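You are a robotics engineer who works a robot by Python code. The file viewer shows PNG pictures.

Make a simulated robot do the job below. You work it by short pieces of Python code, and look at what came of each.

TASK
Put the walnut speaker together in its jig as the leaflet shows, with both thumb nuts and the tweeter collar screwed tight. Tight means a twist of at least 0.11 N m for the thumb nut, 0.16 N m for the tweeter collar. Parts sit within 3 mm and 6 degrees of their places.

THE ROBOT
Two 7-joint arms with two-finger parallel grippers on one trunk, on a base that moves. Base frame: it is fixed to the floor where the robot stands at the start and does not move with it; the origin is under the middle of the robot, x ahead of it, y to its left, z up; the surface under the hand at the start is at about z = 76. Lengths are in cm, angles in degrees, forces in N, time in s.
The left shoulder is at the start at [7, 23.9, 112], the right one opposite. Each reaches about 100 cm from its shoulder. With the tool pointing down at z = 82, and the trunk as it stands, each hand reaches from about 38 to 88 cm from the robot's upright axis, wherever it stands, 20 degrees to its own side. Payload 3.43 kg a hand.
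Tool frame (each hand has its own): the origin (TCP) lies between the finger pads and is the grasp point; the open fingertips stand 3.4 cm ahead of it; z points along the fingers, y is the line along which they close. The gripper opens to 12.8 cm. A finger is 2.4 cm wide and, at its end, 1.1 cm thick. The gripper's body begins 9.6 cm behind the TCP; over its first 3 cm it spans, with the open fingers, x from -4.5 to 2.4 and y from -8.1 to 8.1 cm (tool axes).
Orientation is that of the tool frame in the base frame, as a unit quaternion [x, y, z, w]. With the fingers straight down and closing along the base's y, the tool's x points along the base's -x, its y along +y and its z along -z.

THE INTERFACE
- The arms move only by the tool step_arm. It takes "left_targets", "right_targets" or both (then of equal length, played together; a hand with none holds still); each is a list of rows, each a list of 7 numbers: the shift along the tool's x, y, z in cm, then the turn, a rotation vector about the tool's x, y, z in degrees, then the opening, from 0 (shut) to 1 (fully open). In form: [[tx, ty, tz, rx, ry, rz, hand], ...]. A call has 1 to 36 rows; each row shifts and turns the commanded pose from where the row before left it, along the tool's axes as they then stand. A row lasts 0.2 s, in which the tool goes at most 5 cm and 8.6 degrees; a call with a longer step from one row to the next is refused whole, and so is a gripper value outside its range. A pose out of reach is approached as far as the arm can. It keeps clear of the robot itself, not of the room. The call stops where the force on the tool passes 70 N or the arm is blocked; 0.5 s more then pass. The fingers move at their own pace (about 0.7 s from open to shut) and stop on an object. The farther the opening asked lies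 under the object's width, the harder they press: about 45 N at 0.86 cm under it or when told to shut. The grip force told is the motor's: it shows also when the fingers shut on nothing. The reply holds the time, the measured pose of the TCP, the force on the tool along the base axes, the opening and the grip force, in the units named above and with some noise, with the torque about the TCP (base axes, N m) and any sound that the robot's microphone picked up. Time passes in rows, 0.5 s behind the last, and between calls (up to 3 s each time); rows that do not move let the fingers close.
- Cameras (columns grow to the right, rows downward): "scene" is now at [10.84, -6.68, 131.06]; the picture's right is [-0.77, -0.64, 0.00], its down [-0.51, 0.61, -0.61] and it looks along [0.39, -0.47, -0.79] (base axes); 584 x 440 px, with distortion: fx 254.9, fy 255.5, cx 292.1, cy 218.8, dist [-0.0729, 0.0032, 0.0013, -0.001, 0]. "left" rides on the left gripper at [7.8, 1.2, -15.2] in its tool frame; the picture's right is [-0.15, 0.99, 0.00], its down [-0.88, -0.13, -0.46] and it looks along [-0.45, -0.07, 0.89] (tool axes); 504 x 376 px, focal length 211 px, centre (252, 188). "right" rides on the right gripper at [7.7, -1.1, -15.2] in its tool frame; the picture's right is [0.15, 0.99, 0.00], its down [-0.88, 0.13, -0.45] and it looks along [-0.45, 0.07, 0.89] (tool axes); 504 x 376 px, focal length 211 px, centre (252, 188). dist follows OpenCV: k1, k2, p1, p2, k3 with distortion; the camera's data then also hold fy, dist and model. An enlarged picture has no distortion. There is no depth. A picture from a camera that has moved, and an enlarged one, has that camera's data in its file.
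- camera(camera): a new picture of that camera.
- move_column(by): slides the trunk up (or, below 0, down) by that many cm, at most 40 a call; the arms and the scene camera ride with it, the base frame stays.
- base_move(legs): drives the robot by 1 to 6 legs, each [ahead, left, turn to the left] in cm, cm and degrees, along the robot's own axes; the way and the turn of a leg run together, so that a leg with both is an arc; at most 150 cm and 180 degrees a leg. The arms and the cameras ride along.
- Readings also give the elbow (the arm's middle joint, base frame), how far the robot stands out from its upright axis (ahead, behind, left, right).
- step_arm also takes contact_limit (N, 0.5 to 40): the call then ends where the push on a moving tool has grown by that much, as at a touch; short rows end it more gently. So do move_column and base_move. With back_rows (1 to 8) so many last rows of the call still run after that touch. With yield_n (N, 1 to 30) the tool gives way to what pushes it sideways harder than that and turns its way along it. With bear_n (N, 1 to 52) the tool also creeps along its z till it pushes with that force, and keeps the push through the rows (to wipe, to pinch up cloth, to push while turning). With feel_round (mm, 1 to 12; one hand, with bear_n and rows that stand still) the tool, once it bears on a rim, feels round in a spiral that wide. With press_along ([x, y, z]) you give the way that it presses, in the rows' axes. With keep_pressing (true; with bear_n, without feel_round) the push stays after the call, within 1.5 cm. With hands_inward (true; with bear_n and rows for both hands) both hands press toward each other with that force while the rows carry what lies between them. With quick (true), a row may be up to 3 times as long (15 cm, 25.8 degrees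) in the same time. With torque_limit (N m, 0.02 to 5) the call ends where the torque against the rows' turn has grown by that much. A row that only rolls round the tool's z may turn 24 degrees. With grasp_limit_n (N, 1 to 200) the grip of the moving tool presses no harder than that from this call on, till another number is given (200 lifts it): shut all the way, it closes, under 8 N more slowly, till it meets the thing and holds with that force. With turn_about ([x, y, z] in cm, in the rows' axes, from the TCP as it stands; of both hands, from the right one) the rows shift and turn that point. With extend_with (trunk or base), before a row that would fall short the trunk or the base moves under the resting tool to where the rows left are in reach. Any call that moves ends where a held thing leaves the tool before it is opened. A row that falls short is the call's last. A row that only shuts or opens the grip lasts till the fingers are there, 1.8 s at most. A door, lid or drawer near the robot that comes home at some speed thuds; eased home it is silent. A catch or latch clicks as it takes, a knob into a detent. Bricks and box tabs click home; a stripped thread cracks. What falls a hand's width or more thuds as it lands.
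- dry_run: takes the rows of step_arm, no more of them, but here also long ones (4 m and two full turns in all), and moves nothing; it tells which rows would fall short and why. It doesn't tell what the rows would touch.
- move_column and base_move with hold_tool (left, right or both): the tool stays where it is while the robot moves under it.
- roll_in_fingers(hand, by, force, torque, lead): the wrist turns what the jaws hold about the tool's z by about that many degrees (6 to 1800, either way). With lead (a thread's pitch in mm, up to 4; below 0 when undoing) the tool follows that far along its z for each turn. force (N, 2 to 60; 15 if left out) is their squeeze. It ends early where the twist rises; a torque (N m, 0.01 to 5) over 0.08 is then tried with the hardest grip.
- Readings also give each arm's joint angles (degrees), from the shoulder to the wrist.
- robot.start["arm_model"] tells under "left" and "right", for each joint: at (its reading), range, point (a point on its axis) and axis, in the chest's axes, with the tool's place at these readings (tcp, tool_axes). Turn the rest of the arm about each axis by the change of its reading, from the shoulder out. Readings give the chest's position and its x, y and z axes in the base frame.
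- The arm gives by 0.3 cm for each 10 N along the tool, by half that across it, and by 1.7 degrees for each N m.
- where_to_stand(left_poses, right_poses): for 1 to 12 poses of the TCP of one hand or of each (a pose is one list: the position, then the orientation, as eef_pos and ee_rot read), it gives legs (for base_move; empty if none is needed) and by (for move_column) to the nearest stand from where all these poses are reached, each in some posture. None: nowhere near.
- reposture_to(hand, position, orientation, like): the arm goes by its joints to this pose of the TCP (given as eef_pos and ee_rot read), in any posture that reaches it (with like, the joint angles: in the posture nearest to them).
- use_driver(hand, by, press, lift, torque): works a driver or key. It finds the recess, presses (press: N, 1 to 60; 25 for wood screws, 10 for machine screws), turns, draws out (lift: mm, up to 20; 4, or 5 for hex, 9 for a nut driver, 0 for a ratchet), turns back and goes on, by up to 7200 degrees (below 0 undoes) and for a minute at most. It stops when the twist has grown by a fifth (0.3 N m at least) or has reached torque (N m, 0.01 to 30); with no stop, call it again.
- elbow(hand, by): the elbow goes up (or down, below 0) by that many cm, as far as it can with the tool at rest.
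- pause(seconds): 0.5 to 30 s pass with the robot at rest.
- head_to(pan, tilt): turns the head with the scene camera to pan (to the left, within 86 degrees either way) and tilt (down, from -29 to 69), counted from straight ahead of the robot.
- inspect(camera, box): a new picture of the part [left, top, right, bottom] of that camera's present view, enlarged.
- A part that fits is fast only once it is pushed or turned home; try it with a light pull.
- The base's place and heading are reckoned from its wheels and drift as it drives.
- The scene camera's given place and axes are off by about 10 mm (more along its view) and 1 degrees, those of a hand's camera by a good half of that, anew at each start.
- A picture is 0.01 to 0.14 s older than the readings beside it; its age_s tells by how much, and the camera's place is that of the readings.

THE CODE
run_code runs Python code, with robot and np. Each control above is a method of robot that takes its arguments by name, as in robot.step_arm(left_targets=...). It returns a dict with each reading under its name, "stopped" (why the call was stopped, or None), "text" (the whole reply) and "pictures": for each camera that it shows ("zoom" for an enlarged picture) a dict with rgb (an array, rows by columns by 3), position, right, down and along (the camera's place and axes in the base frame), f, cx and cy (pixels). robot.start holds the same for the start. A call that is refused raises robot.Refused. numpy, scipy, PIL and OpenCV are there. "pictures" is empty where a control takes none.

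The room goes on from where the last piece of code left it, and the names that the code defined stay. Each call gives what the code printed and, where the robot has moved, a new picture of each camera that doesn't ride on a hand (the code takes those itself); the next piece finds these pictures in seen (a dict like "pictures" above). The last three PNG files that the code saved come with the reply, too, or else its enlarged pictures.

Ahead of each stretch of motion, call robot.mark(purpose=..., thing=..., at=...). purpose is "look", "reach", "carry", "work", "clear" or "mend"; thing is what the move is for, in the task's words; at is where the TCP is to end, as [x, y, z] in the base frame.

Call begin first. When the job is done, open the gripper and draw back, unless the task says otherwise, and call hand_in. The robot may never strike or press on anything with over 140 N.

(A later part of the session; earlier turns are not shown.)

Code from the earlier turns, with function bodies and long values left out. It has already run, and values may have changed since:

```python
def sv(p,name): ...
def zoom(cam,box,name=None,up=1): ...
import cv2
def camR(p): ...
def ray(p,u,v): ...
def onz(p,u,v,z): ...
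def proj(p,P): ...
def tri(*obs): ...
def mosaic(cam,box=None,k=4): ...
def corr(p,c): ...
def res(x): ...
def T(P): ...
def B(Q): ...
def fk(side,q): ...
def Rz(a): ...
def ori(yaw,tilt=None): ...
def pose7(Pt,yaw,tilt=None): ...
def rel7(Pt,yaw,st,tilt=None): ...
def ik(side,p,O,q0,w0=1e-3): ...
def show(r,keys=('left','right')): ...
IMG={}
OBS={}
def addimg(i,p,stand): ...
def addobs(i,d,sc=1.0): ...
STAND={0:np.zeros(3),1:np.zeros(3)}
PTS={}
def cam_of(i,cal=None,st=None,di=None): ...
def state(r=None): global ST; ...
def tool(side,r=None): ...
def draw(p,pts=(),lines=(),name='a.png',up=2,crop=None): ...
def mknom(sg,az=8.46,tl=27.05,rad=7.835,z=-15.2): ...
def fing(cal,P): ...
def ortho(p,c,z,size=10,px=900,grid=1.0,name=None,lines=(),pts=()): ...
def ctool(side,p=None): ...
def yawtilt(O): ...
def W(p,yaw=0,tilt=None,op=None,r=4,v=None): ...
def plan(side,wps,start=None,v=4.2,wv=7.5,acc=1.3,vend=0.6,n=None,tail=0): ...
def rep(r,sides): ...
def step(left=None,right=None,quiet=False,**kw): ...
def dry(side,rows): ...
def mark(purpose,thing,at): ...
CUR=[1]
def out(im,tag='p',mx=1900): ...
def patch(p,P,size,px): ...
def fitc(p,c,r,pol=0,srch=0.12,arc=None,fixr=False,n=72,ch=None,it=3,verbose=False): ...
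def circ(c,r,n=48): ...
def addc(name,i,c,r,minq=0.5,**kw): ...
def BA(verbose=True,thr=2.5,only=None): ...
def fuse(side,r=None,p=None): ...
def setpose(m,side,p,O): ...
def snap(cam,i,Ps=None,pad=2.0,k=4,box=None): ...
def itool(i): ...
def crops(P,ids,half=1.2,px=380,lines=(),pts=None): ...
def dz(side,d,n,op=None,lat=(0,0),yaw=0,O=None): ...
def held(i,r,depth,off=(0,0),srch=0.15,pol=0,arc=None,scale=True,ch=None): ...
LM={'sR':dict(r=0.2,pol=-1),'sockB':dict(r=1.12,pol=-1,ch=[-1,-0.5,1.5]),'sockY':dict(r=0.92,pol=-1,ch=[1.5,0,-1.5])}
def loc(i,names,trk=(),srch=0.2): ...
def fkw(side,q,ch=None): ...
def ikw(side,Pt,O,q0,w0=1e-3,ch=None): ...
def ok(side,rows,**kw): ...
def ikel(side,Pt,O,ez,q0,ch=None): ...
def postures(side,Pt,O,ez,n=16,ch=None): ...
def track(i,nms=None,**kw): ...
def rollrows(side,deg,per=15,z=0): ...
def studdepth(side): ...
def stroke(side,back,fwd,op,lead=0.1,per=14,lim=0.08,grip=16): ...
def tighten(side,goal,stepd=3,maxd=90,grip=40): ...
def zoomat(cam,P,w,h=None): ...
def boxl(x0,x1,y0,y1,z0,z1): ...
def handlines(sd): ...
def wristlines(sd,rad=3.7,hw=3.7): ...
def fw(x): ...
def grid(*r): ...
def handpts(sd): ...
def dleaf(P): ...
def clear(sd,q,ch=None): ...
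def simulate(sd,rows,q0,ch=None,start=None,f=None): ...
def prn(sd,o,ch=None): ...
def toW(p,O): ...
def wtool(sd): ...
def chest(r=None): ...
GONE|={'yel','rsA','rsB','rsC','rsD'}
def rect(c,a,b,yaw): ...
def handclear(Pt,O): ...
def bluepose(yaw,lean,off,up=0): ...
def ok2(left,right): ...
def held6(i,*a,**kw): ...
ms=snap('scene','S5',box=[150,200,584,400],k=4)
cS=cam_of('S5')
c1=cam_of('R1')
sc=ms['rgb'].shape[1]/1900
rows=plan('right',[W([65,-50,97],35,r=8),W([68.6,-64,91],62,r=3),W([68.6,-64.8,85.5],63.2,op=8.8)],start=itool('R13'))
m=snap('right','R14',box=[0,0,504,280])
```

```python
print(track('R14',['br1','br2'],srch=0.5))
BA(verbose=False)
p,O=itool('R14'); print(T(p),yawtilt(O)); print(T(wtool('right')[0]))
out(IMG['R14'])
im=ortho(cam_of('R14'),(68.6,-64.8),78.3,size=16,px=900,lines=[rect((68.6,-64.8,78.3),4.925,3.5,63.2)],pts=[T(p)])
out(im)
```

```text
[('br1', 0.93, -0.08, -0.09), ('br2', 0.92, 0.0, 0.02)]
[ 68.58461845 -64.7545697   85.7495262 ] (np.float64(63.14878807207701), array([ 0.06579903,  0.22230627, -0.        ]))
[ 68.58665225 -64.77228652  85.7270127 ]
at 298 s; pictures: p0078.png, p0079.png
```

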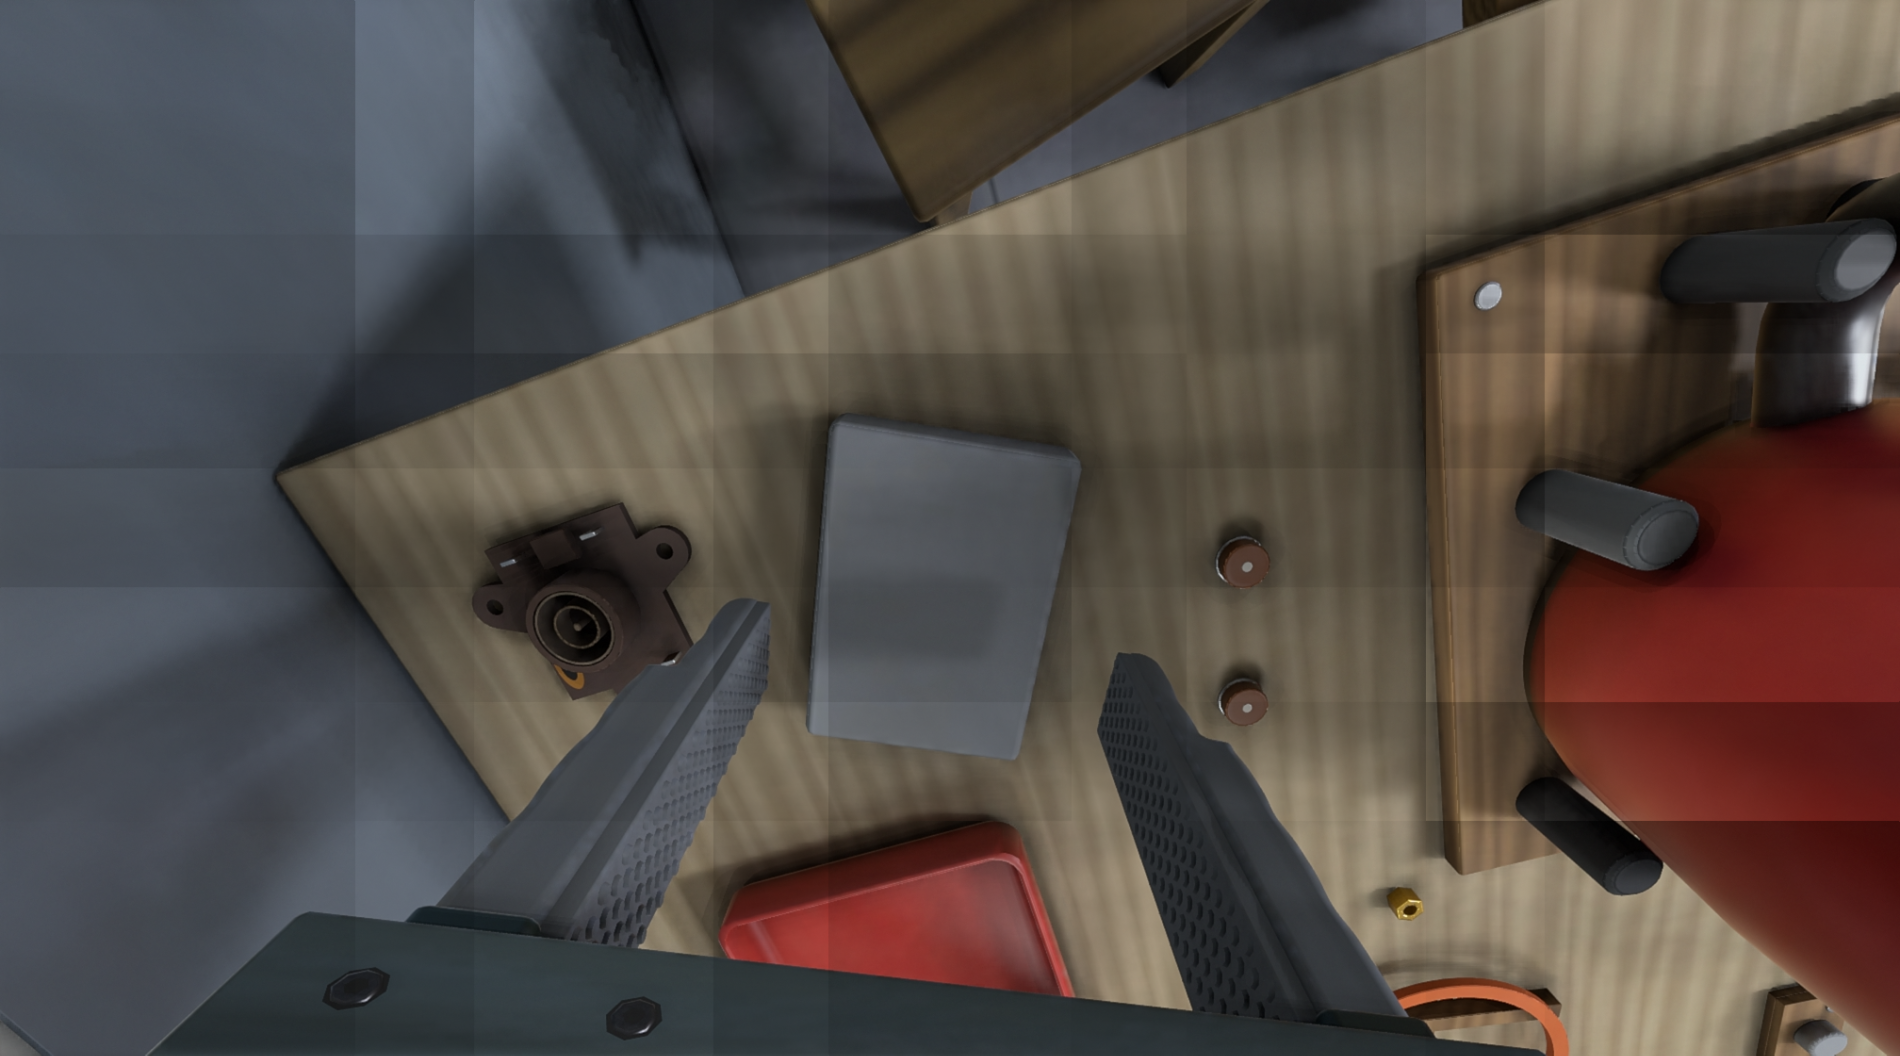

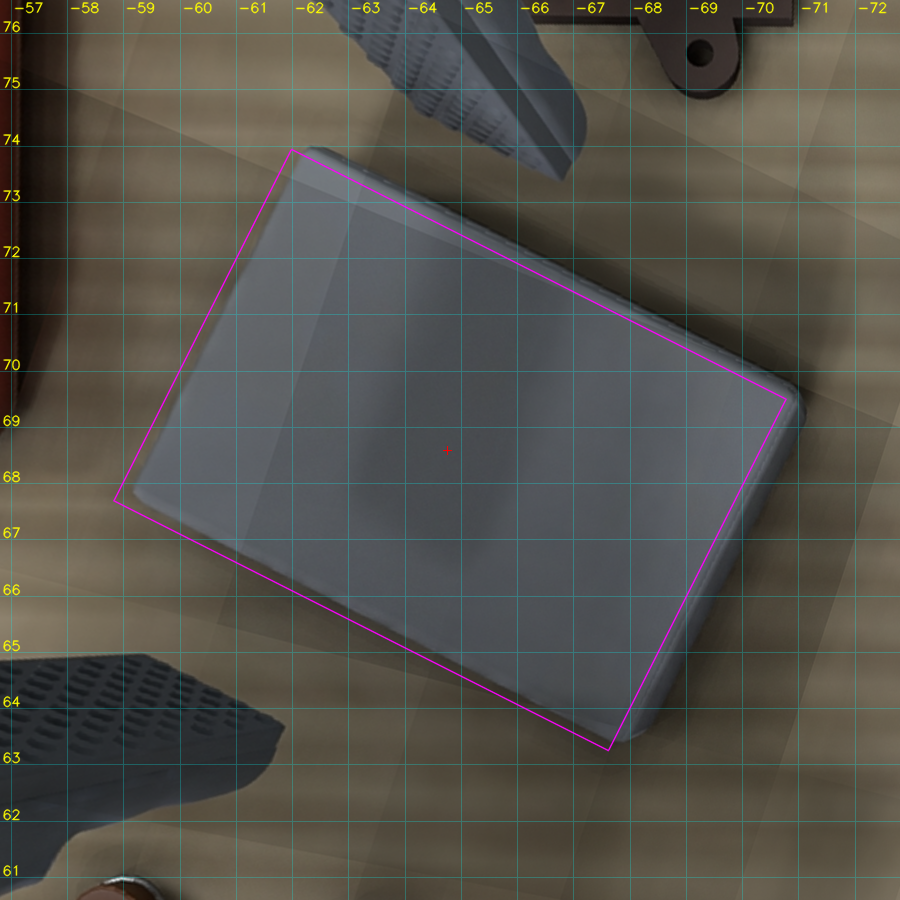

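```python
mark('reach','damping pad',(68.65,-64.92,80.7))
rows=ok('right',plan('right',[W((68.66,-64.92,80.7),63.2,op=8.3)],start=wtool('right'),v=2.5))
r=step(right=rows+[[0,0,0,0,0,0,0.0]],grasp_limit_n=18)
snap('right','R15')
print(track('R15',['br1','br2'],srch=0.5)); BA(verbose=False)
p,O=itool('R15'); print(T(p),yawtilt(O))
out(IMG['R15'])
```

```text
t 300.1 stopped: None ["right joints allow a turn about the tool's z of: [250.0, -90.0]"] chest z 135.35
  right [ 68.54 -64.81  80.71] yaw 63.02 tilt [-0.12 -0.31] eef [ 68.55 -64.83  80.7 ] F [ 0.   0.  -0.2] M [-0.01 -0.03 -0.03] op 7.13 g 16.1 q [56, 57, -87, 42, 97, -59, -82] elb [ 42. -52. 121.]
[('br1', 0.98, -0.04, -0.02), ('br2', 0.97, -0.03, -0.0)]
[ 68.71248261 -64.93574488  80.71584215] (np.float64(63.16806592779912), array([-0.16217518, -0.35718844,  0.        ]))
at 300 s; pictures: scene, p0080.png
```

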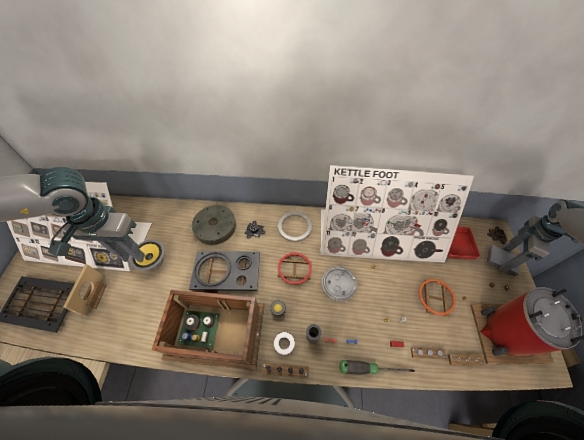

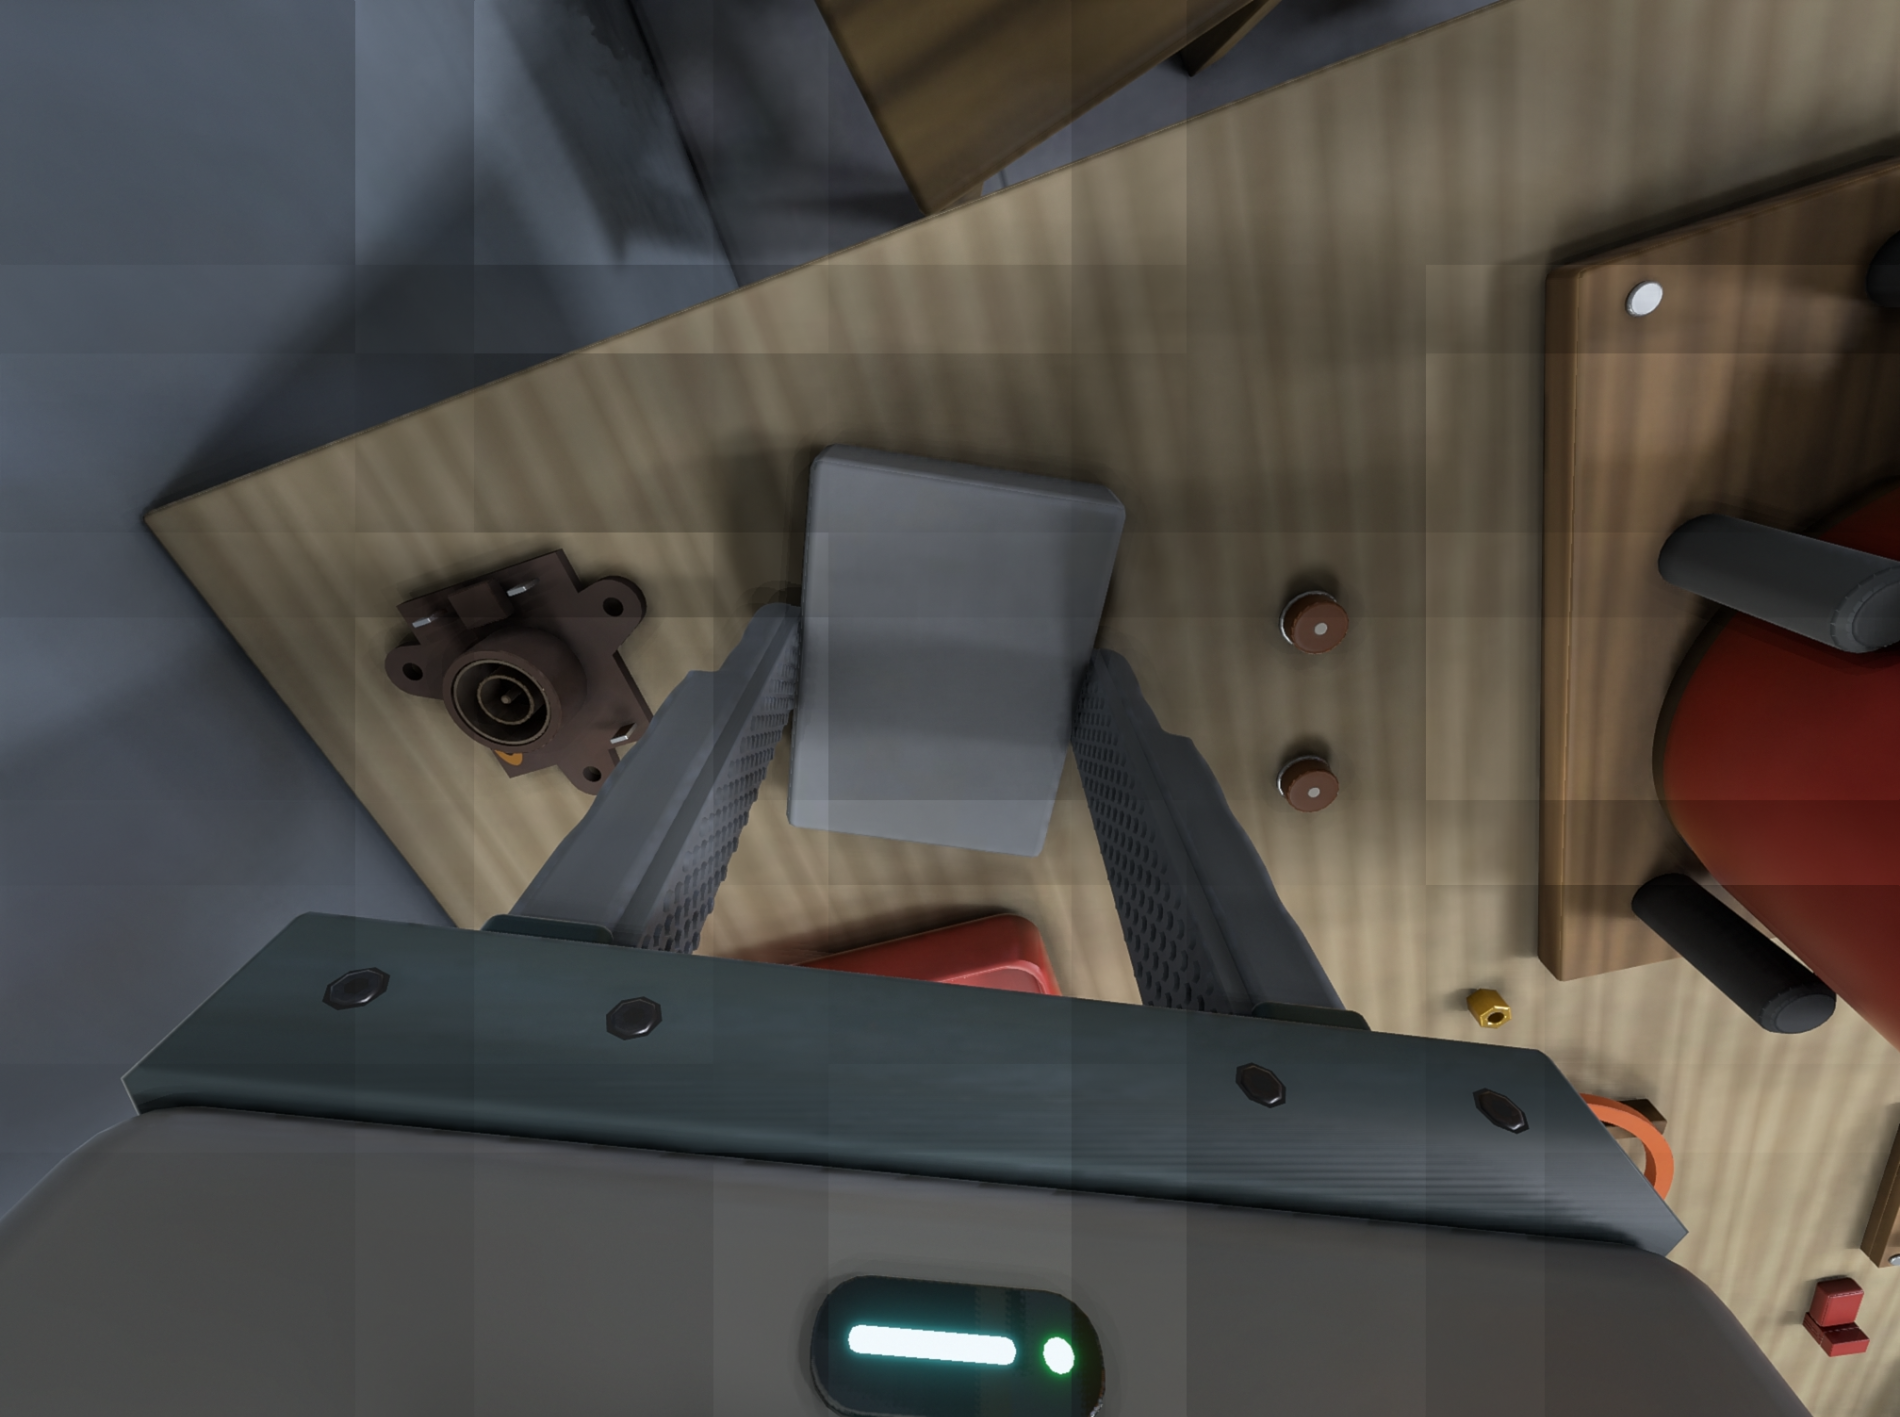

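```python
p,O=itool('R15'); p=T(p)
a=ortho(cam_of('R15'),p[:2],78.1,size=14,px=900,lines=[rect((p[0],p[1],78.1),5.0,3.6,63.17)],pts=[p])
b=ortho(cam_of('R14'),p[:2],78.1,size=14,px=900,lines=[rect((p[0],p[1],78.1),5.0,3.6,63.17)],pts=[p])
out(np.hstack([a,b]))
wps=[W((68.6,-64.8,88),63.2,r=5),W((65,-54,97),45,r=8),W((57,-32,99),10)]
rows=plan('right',wps,start=wtool('right'))
print(len(rows)); print(robot.dry_run(right_targets=rows)['text'])
prn('right',simulate('right',rows,ST['right_joint angles'] if 'right_joint angles' in ST else r['right_joint angles']))
```

```text
14
every row is in reach
[ 68.4 -64.9  82.3] [57, 59, -87, 45, 96, -60, -80] 0.0 [ 41. -53. 122.] [120.2 118.6  13.   15.6]
[ 68.4 -64.8  84.8] [60, 61, -87, 50, 95, -62, -78] 0.0 [ 40. -54. 124.] [120.2 119.7  13.   15.6]
[ 68.  -63.7  88.2] [63, 65, -88, 58, 92, -65, -72] 0.0 [ 38. -56. 126.] [119.2 120.4  13.4  15.9]
[ 67.2 -61.2  91.2] [65, 69, -88, 69, 89, -67, -59] 0.0 [ 36. -57. 128.] [116.3 118.6  14.3  16.8]
[ 66.2 -58.2  93.6] [67, 72, -88, 79, 87, -69, -47] 0.0 [ 35. -58. 129.] [113.  115.9  15.5  17.8]
[ 65.  -54.9  95.6] [68, 75, -87, 87, 85, -71, -35] 0.0 [ 33. -58. 130.] [109.6 113.   16.9  18.9]
[ 63.8 -51.3  96.9] [69, 76, -87, 95, 83, -73, -22] 0.0 [ 32. -59. 131.] [105.9 109.8  18.4  20.2]
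[ 62.5 -47.7  97.7] [69, 77, -87, 103, 81, -74, -9] 0.0 [ 32. -59. 131.] [102.1 106.4  20.2  21.5]
[ 61.1 -43.9  98.1] [69, 76, -87, 109, 79, -75, 4] 0.0 [ 32. -59. 131.] [ 98.3 102.9  22.   22.8]
[ 59.8 -40.2  98.4] [68, 76, -87, 115, 77, -76, 17] 0.0 [ 33. -59. 131.] [94.6 99.5 23.6 24.2]
[ 58.6 -36.9  98.7] [68, 74, -87, 120, 76, -78, 28] 0.0 [ 34. -58. 130.] [91.5 96.6 24.9 25.4]
[ 57.7 -34.5  98.9] [68, 73, -87, 124, 75, -79, 37] 0.0 [ 34. -58. 130.] [89.2 94.4 25.8 26.2]
[ 57.1 -32.8  99.1] [68, 72, -87, 126, 74, -80, 43] 0.0 [ 35. -58. 129.] [87.6 92.8 26.5 26.9]
[ 56.8 -31.9  99.1] [68, 71, -87, 127, 73, -80, 46] 0.0 [ 36. -57. 129.] [86.8 92.  26.9 27.2]
at 300 s; pictures: scene, p0081.png
```

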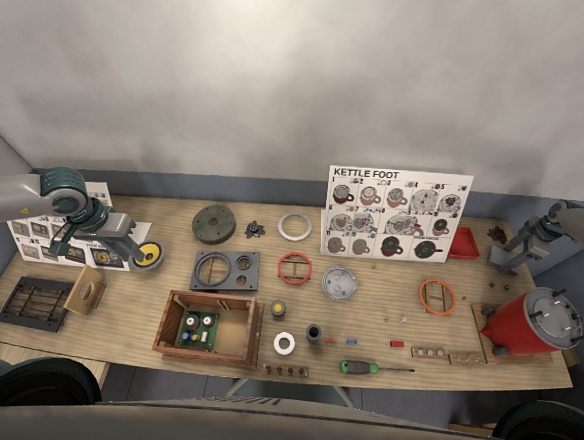

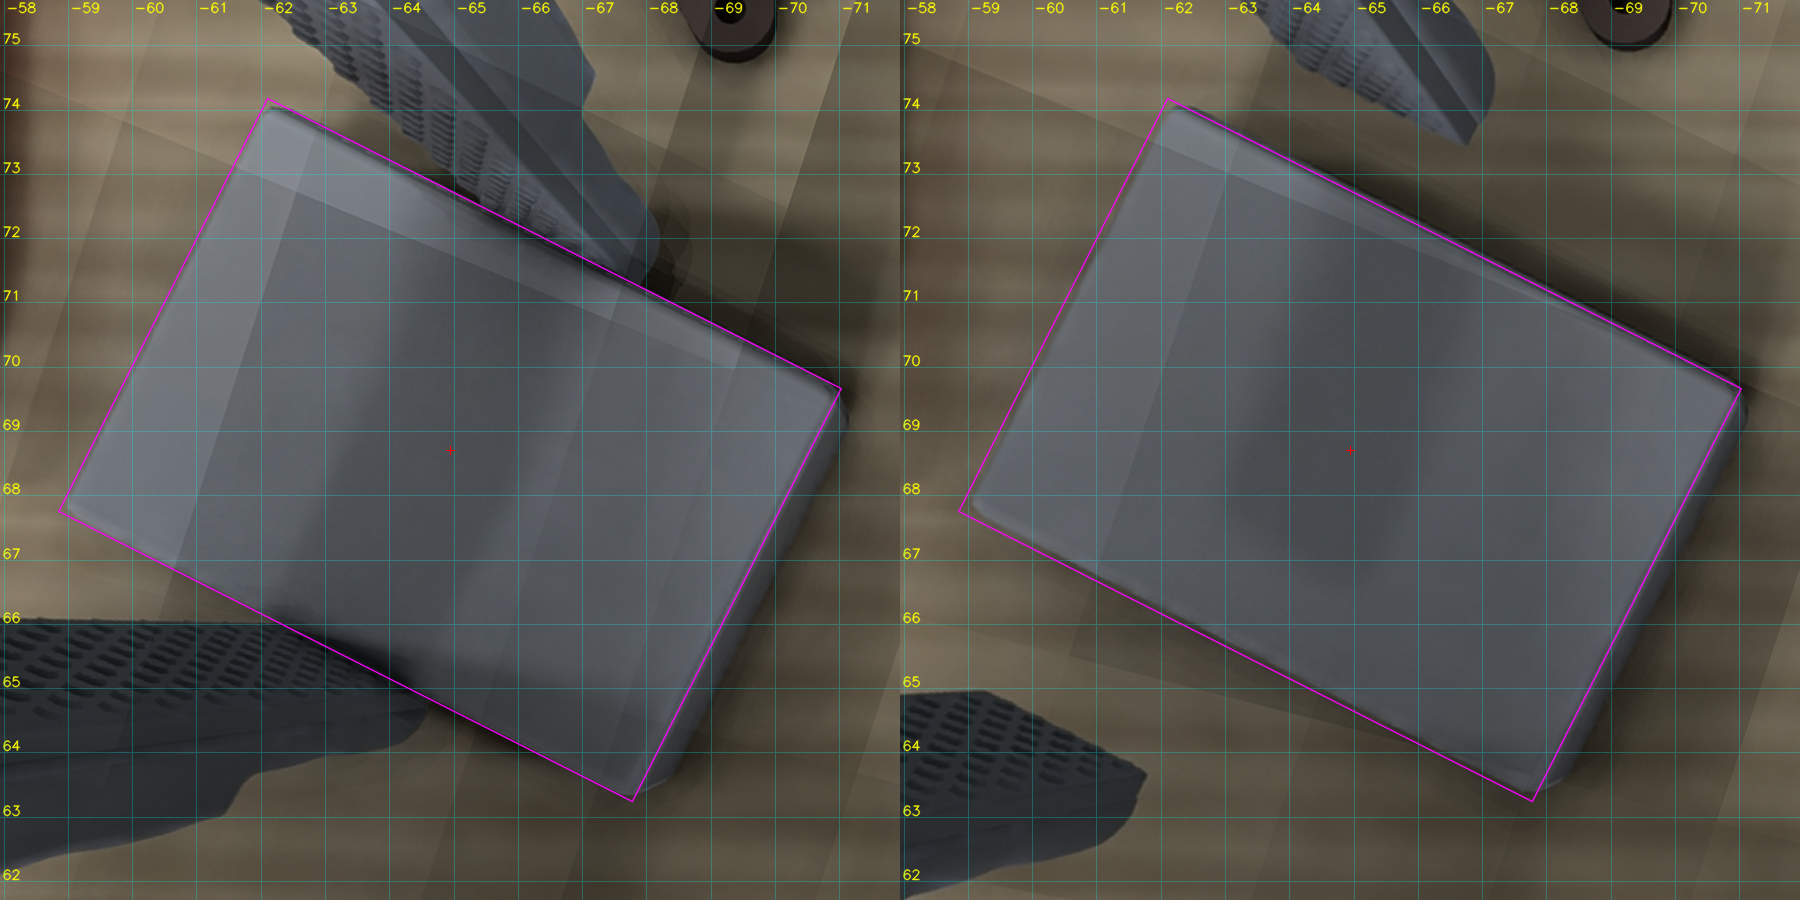

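```python
mark('carry','damping pad',(41.4,23.6,81.7))
r=step(right=rows)
assert not r['stopped'] and r['right_opening']>6.8
r=robot.base_move(legs=[[-7.5,19,0]]); print(r['text'])
CUR[0]=4; STAND[4]=STAND[3].copy()
rep(r,['left','right'])
```

```text
t 304.0 stopped: None ["right joints allow a turn about the tool's z of: [130.0, -220.0]"] chest z 134.93
  right [ 56.86 -31.87  98.97] yaw 10.26 tilt [ 0.11 -0.07] eef [ 56.86 -31.91  98.99] F [-0.3  0.8  0.5] M [-0.01 -0.01  0.  ] op 7.1 g 16.1 q [71, 71, -89, 127, 74, -80, 45] elb [ 35. -58. 129.]
clock: 306.4
left_eef_pos: [83.7, -5.28, 96.18]
left_ee_rot: [0.478, 0.878, 0.0, 0.001]
left_force: [-0.8, 0.0, 0.1]
left_torque: [0.01, 0.01, -0.02]
left_opening: 3.04
left_grasp_force: 0.0
left_joint angles: [95.9, 79.7, -124.6, 126.9, -107.6, 66.5, -126.5]
left_elbow: [91.57, 24.91, 134.22]
right_eef_pos: [15.14, -49.53, 98.88]
right_ee_rot: [0.41, 0.912, 0.002, 0.0]
right_force: [-0.2, -0.1, 0.2]
right_torque: [-0.03, 0.0, -0.01]
right_opening: 7.1
right_grasp_force: 16.2
right_joint angles: [70.7, 71.4, -89.3, 127.0, 74.3, -79.6, 45.3]
right_elbow: [-17.72, -44.39, 129.71]
trunk travel left (down, up): [-83.0, 11.0]
robot x, y, heading: [25.81, 6.83, -60.2]
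stands out: [49.2, 29.9, 73.4, 70.8]
chest position: [26.02, 6.68, 135.01]
chest axes: [[0.4991, -0.8665, -0.0029], [0.8665, 0.4991, 0.0003], [0.0012, -0.0027, 1.0]]
head pan, tilt: [5.0, 55.0]
t 306.4 stopped: None  chest z 135.01
  left [48.28 68.57 96.21] yaw 1.33 tilt [ 0.03 -0.09] eef [48.24 68.61 96.18] F [-0.4 -0.7  0.1] M [-0.    0.01 -0.02] op 3.04 g 0.0 q [96, 80, -125, 127, -108, 66, -126] elb [ 27.  91. 134.]
  right [ 50.25 -12.86  98.89] yaw 10.11 tilt [0.19 0.04] eef [ 50.14 -12.97  98.88] F [-0.  -0.2  0.2] M [-0.02 -0.03 -0.01] op 7.1 g 16.2 q [71, 71, -89, 127, 74, -80, 45] elb [ 29. -38. 130.]
at 306 s; pictures: scene
```

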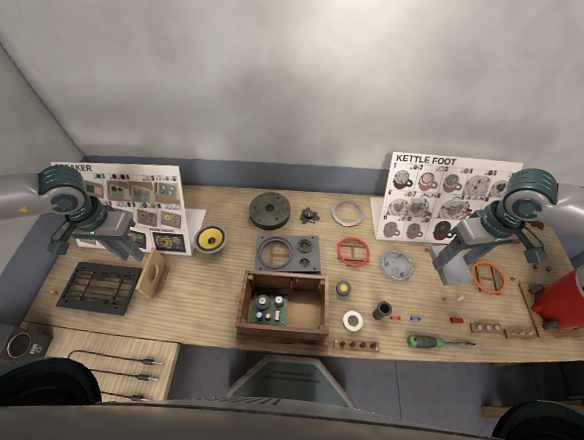

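```python
snap('scene','S6',box=[40,150,480,360]); snap('left','L29'); snap('right','R16')
for i in ['S6','L29','R16']: print(i,track(i,srch=0.8))
BA(only=['S6','L29','R16'])
out(IMG['S6']); out(IMG['L29']); out(IMG['R16'])
```

```text
S6 [('bhBL', 0.97, -0.04, -0.36), ('bhBR', 0.99, 0.03, -0.44), ('bhFR', 1.0, -0.06, -0.34), ('conn', 0.97, 0.01, -0.33), ('k1', 1.0, -0.04, -0.36), ('k2', 0.99, -0.03, -0.38), ('k3', 0.99, -0.03, -0.36), ('k4', 1.0, -0.04, -0.36), ('k5', 0.99, -0.03, -0.37), ('k6', 1.0, -0.1, -0.37), ('gh', 0.98, -0.0, -0.42), ('ps1', 0.99, -0.02, -0.35), ('ps2', 0.91, 0.02, -0.35), ('kb1', 0.99, -0.09, -0.28), ('kb2', 0.98, -0.07, -0.37), ('bs', 0.95, -0.05, -0.34), ('bBR', 1.0, 0.05, -0.35), ('bBL', 0.91, 0.14, -0.65), ('leafR', 0.98, 0.03, -0.37), ('leafB', 0.99, -0.01, -0.37), ('kleafB', 0.97, -0.04, -0.32), ('wh', 0.98, -0.09, -0.32), ('fs1', 0.9, -0.04, -0.3), ('bhFL', 0.99, -0.07, -0.35), ('ciFL', 0.93, -0.07, -0.33), ('brT', 0.99, -0.05, -0.35), ('ciBR', 1.0, -0.08, -0.39), ('ciBL', 0.99, -0.07, -0.39), ('ciFR', 0.91, -0.08, -0.3), ('dome', 0.99, -0.09, -0.32), ('colT', 0.97, 0.32, -0.58), ('nutR', 0.95, -0.05, -0.36), ('nutL', 0.95, -0.04, -0.36), ('brT2', 0.9, -0.08, -0.27), ('brU2', 0.9, 0.73, 0.28), ('yelT', 0.97, -0.02, -0.36), ('bluT', 0.97, -0.02, -0.37)]
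L29 [('bhBL', 0.99, -0.05, -0.28), ('bhBR', 0.99, -0.07, -0.29), ('k1', 0.98, -0.06, -0.36), ('k4', 0.99, -0.05, -0.37), ('gh', 0.94, 0.02, -0.42), ('bBR', 0.99, -0.18, -0.33), ('bhFL', 0.99, -0.05, -0.32), ('brT', 0.87, -0.12, -0.24), ('ciBL', 0.87, -0.04, -0.4)]
R16 [('bhBL', 0.99, 0.06, -0.34), ('bhBR', 1.0, -0.08, -0.27), ('bhFR', 1.0, 0.01, -0.27), ('k4', 0.99, 0.01, -0.34), ('jsR', 0.96, -0.01, -0.22), ('ps1', 0.98, -0.03, -0.2), ('ps2', 0.99, -0.05, -0.22), ('bBR', 0.98, -0.05, -0.23), ('bBL', 0.95, 0.0, -0.32), ('leafB', 0.99, 0.11, -0.4), ('wh', 0.96, -0.07, -0.21), ('fs1', 0.92, -0.08, -0.25), ('bhFL', 1.0, 0.04, -0.28), ('ciBR', 0.92, 0.02, -0.18), ('colT', 0.99, -0.01, -0.37), ('kleafR', 0.99, -0.1, -0.23)]
scene [ 0.21  -0.177  1.484 -0.268  0.493 -0.217] sd [0.07 0.08 0.07 0.06 0.05 0.05]
left [ 0.049  0.077  0.085 -0.392  0.204  0.288] sd [0.02 0.03 0.05 0.05 0.04 0.04]
right [ 0.297 -0.356 -0.598  0.332 -0.084 -0.126] sd [0.03 0.03 0.05 0.05 0.05 0.05]
stands {0: array([-0.41, -0.11, -0.23]), 2: array([ 0.02, -0.1 ,  0.05]), 3: array([-0.21, -0.16,  0.11]), 4: array([-0.18,  0.1 ,  0.18])} rms 0.58
S6 37 [-0.02 -0.01  0.   -0.03  0.02  0.03] [('bBL', [-0.5, 3.2]), ('colT', [2.9, 5.9]), ('brU2', [13.5, -0.7])]
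L29 9 [-0.02 -0.02 -0.01  0.    0.01 -0.01] [('brT', [1.5, 5.6])]
R16 16 [-0.01 -0.    0.02 -0.01 -0.03 -0.02] [('colT', [2.4, -2.1])]
at 306 s; pictures: p0082.png, p0083.png, p0084.png
```

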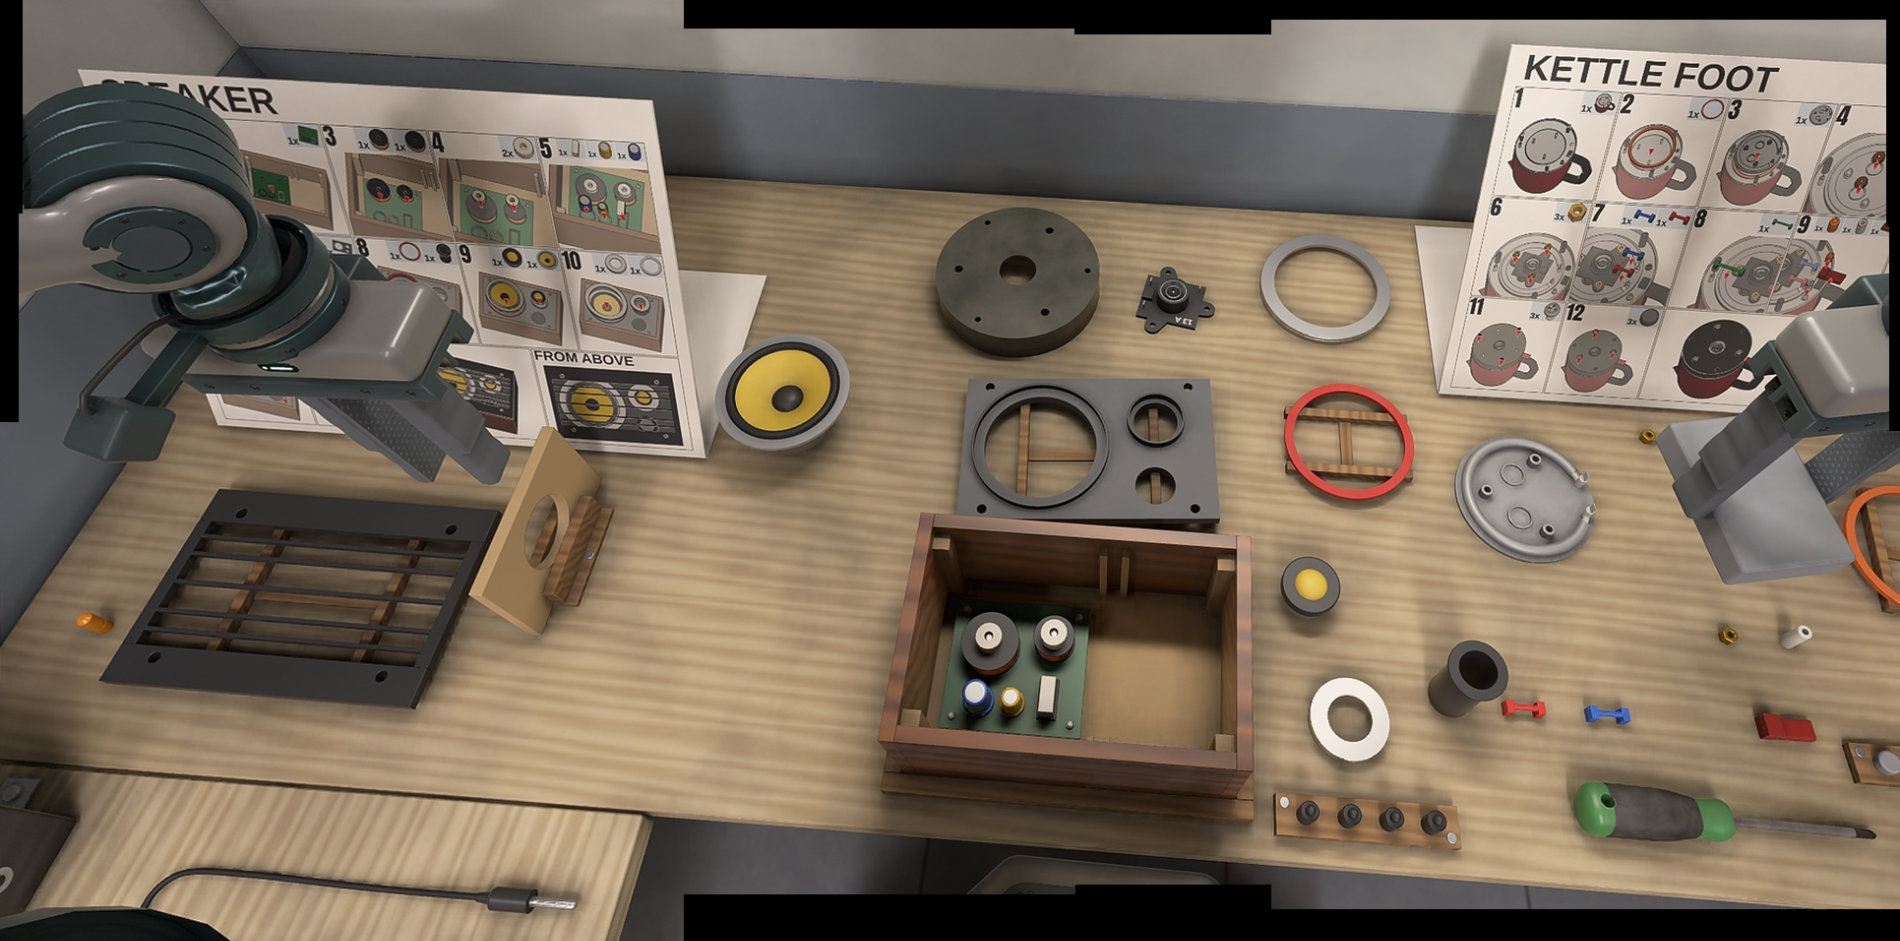

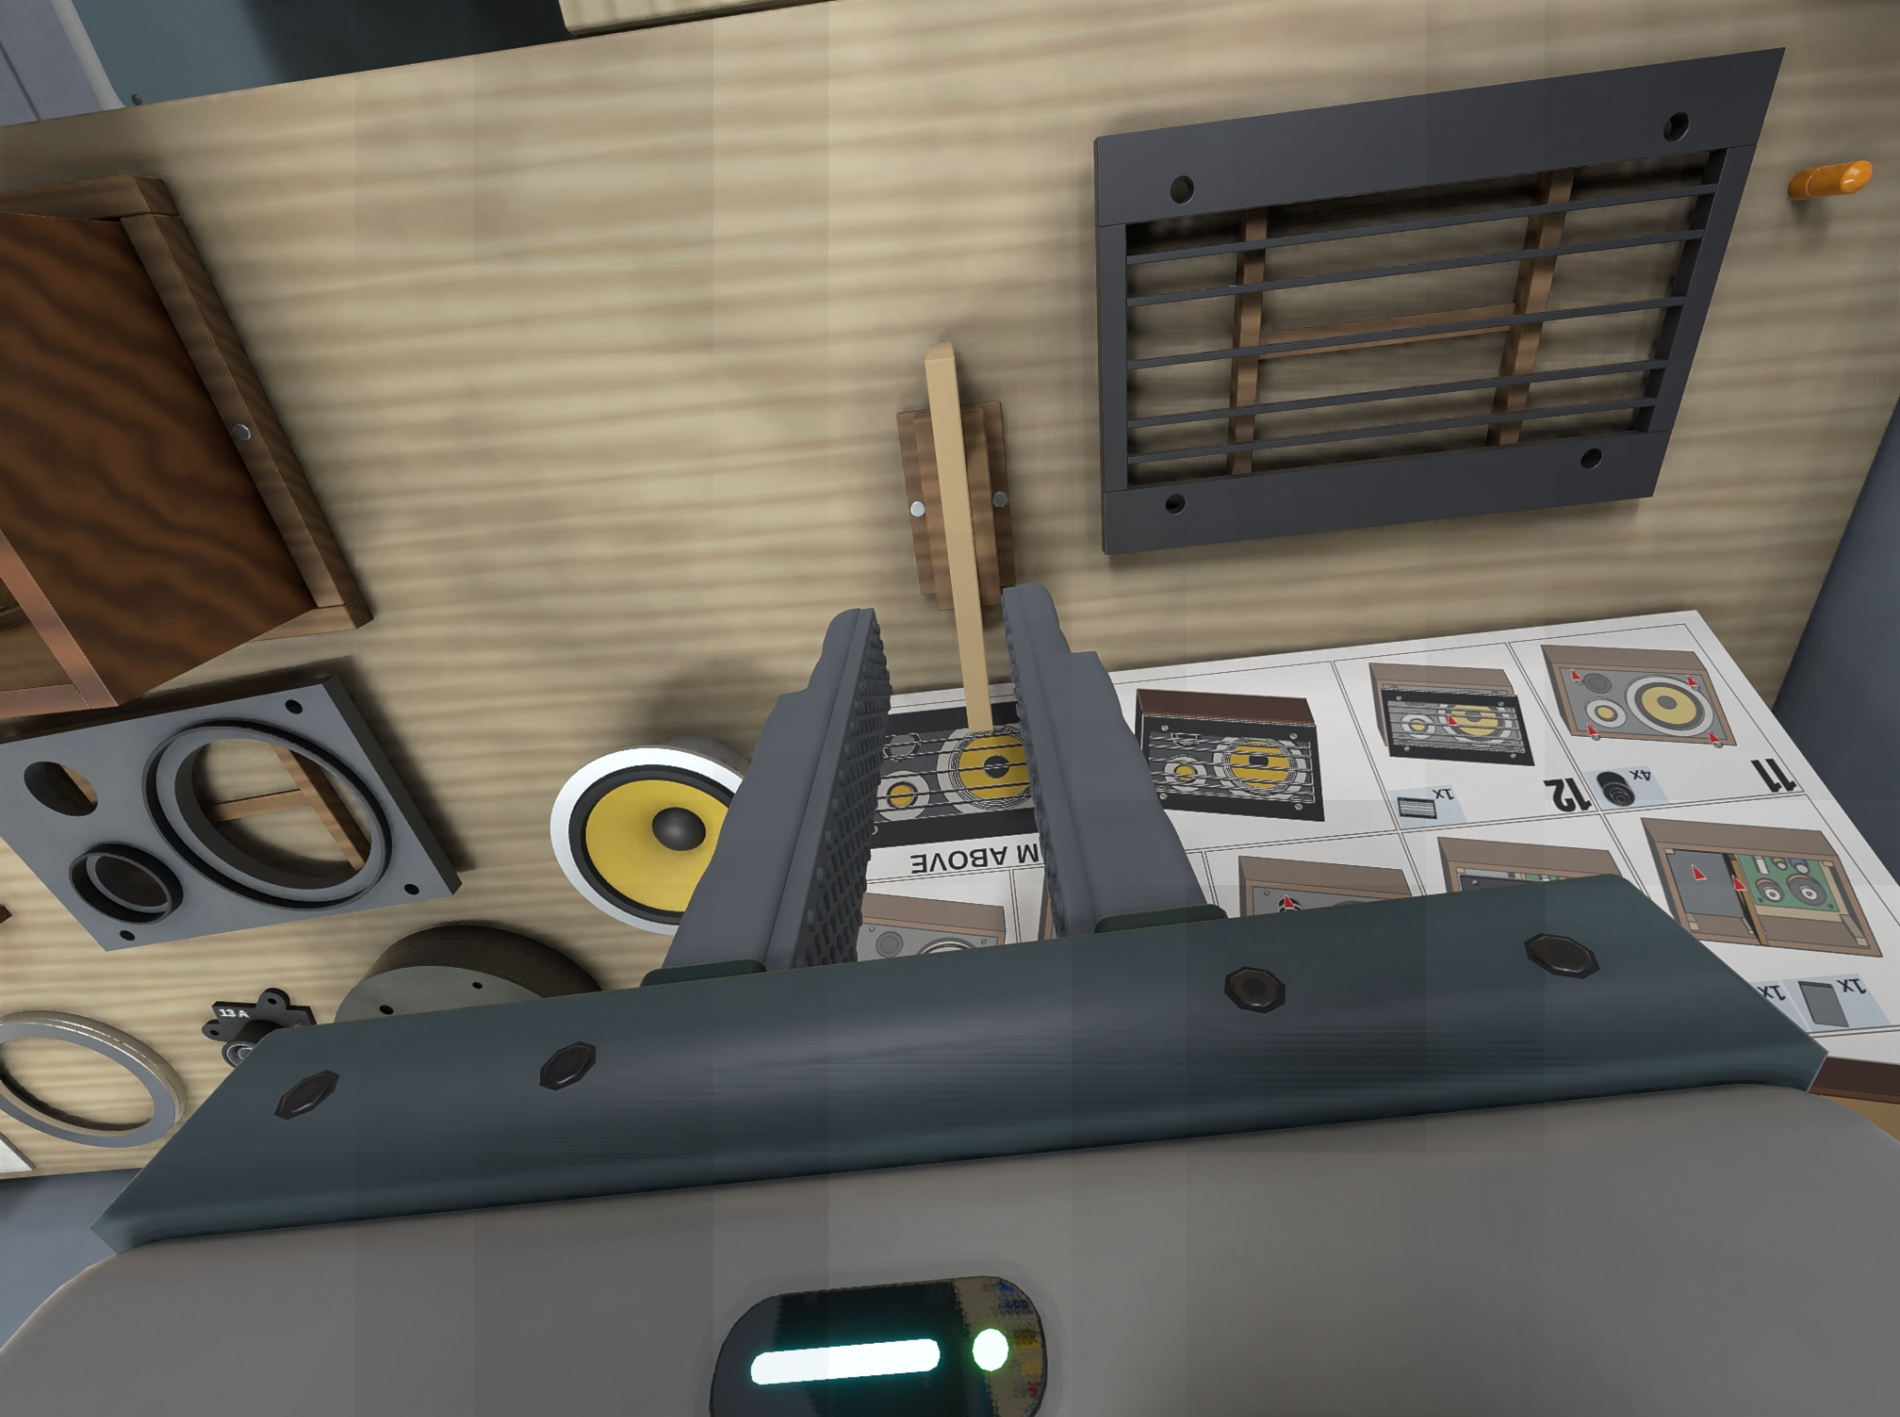

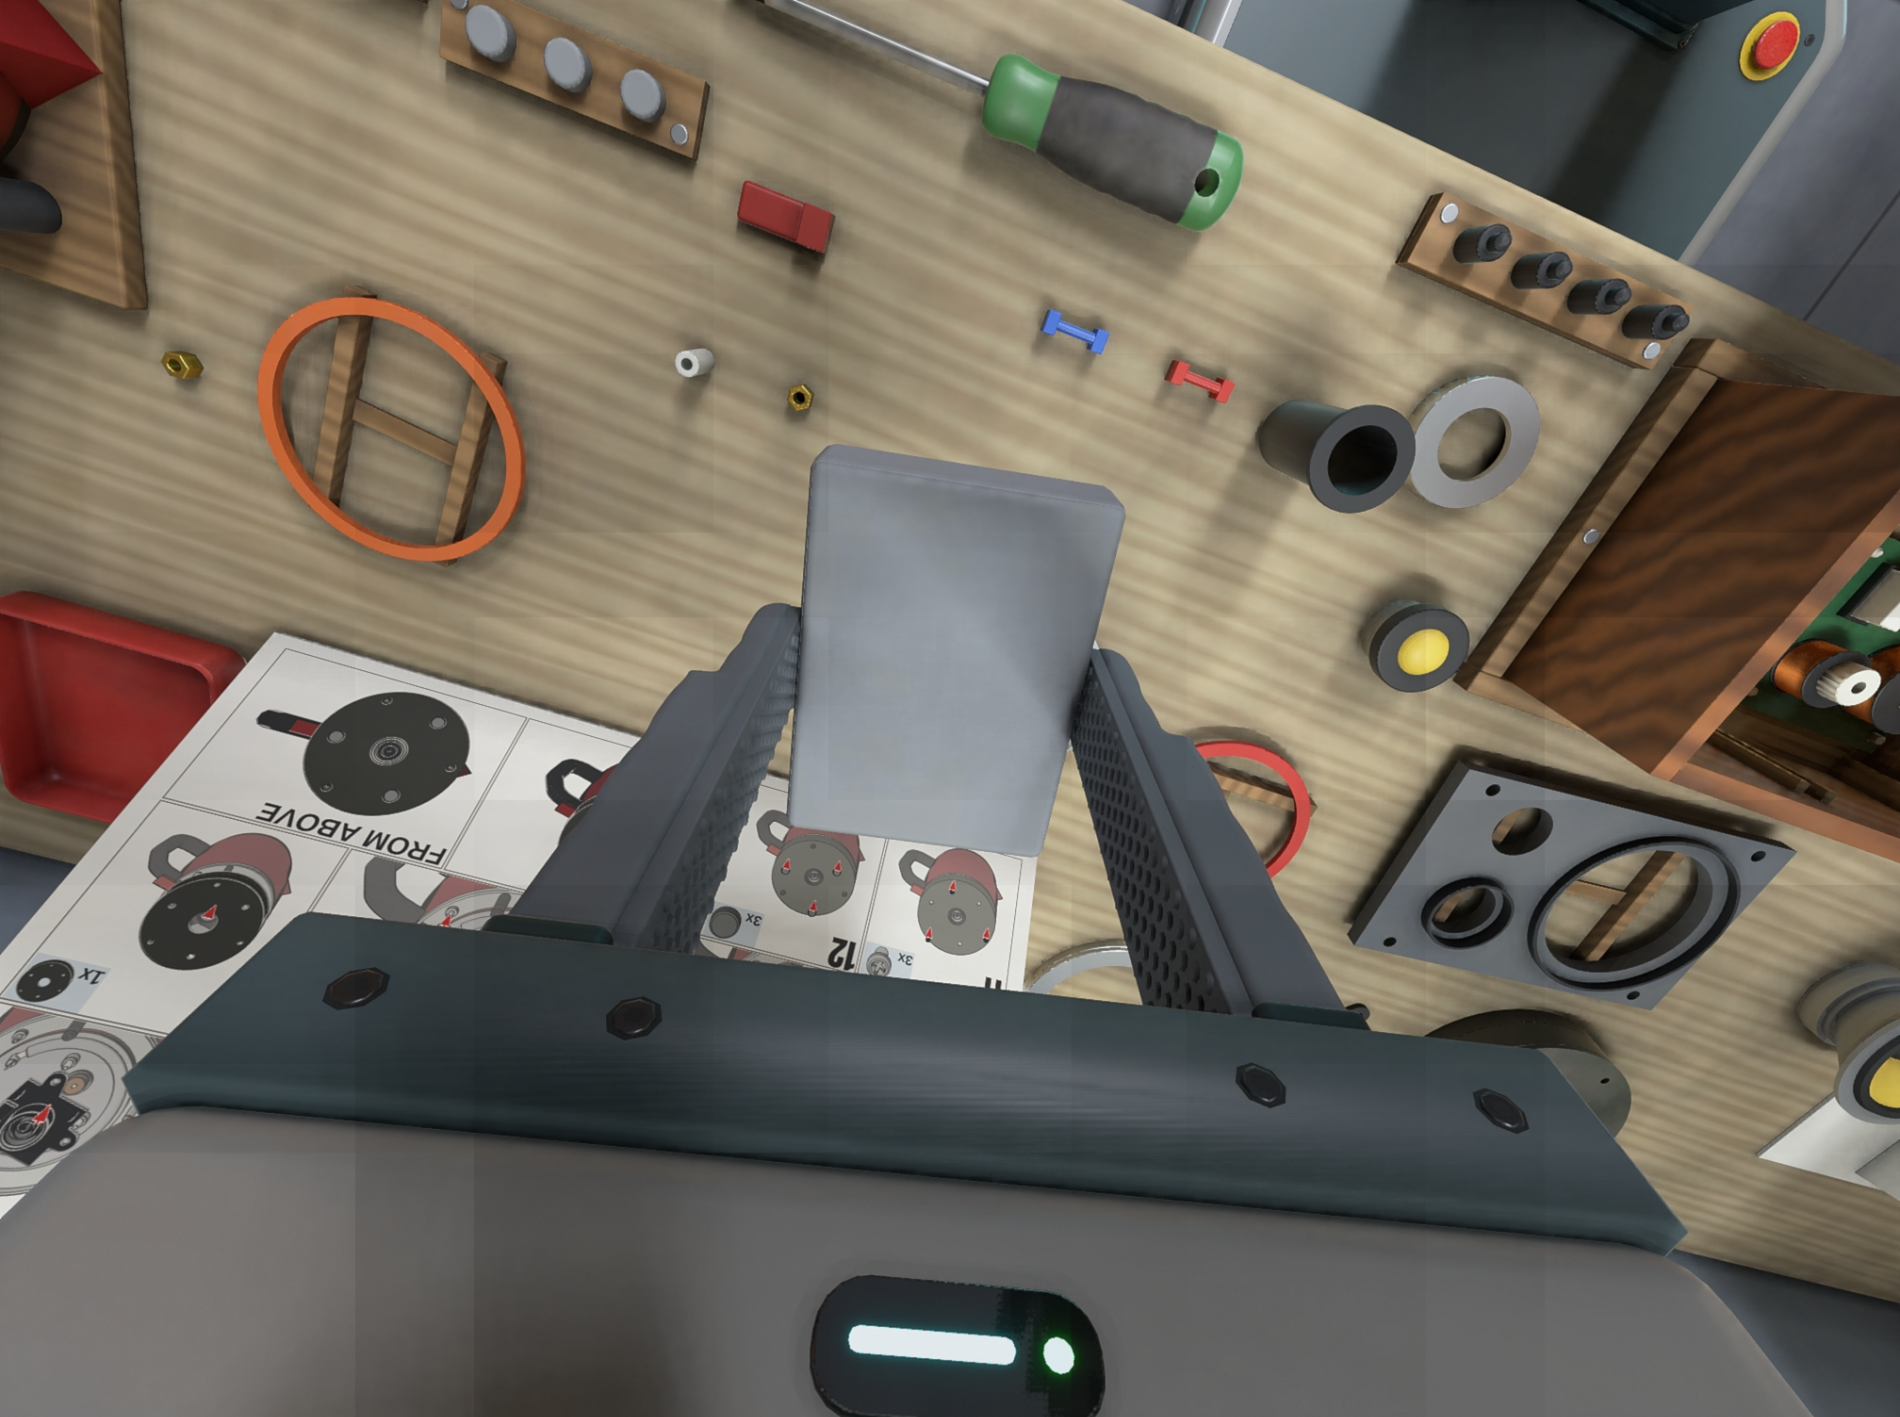

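```python
for n,i in [('bBL','S6'),('colT','S6'),('brU2','S6'),('brT','L29'),('colT','R16')]: OBS[n].pop(i,None)
BA(verbose=False)
k=504/1900
z1=robot.inspect(camera='left',box=[420,205,504,268])['pictures']['zoom']['rgb'][::-1,::-1]
z2=robot.inspect(camera='left',box=[395,160,479,223])['pictures']['zoom']['rgb'][::-1,::-1]
z3=robot.inspect(camera='left',box=[295,165,379,228])['pictures']['zoom']['rgb'][::-1,::-1]
z4=robot.inspect(camera='left',box=[345,160,429,223])['pictures']['zoom']['rgb'][::-1,::-1]
im=np.vstack([np.hstack([z1,z2]),np.hstack([z3,z4])]); im=cv2.resize(im,None,fx=1.8,fy=1.8,interpolation=cv2.INTER_CUBIC); out(im)
print(list(IMG.keys()))
```

```text
['S0', 'L0', 'R0', 'S1', 'L1', 'R1', 'L2', 'L3', 'L4', 'L5', 'L6', 'L7', 'S2', 'L8', 'L9', 'L10', 'L11', 'L12', 'R2', 'L13', 'R3', 'R4', 'L14', 'R5', 'R6', 'R7', 'R8', 'R9', 'L15', 'S3', 'L16', 'L17', 'L18', 'L19', 'L20', 'L21', 'L22', 'R10', 'L23', 'L24', 'R11', 'R12', 'L25', 'L26', 'L27', 'L28', 'S4', 'R13', 'S5', 'R14', 'R15', 'S6', 'L29', 'R16']
at 306 s; pictures: p0085.png
```

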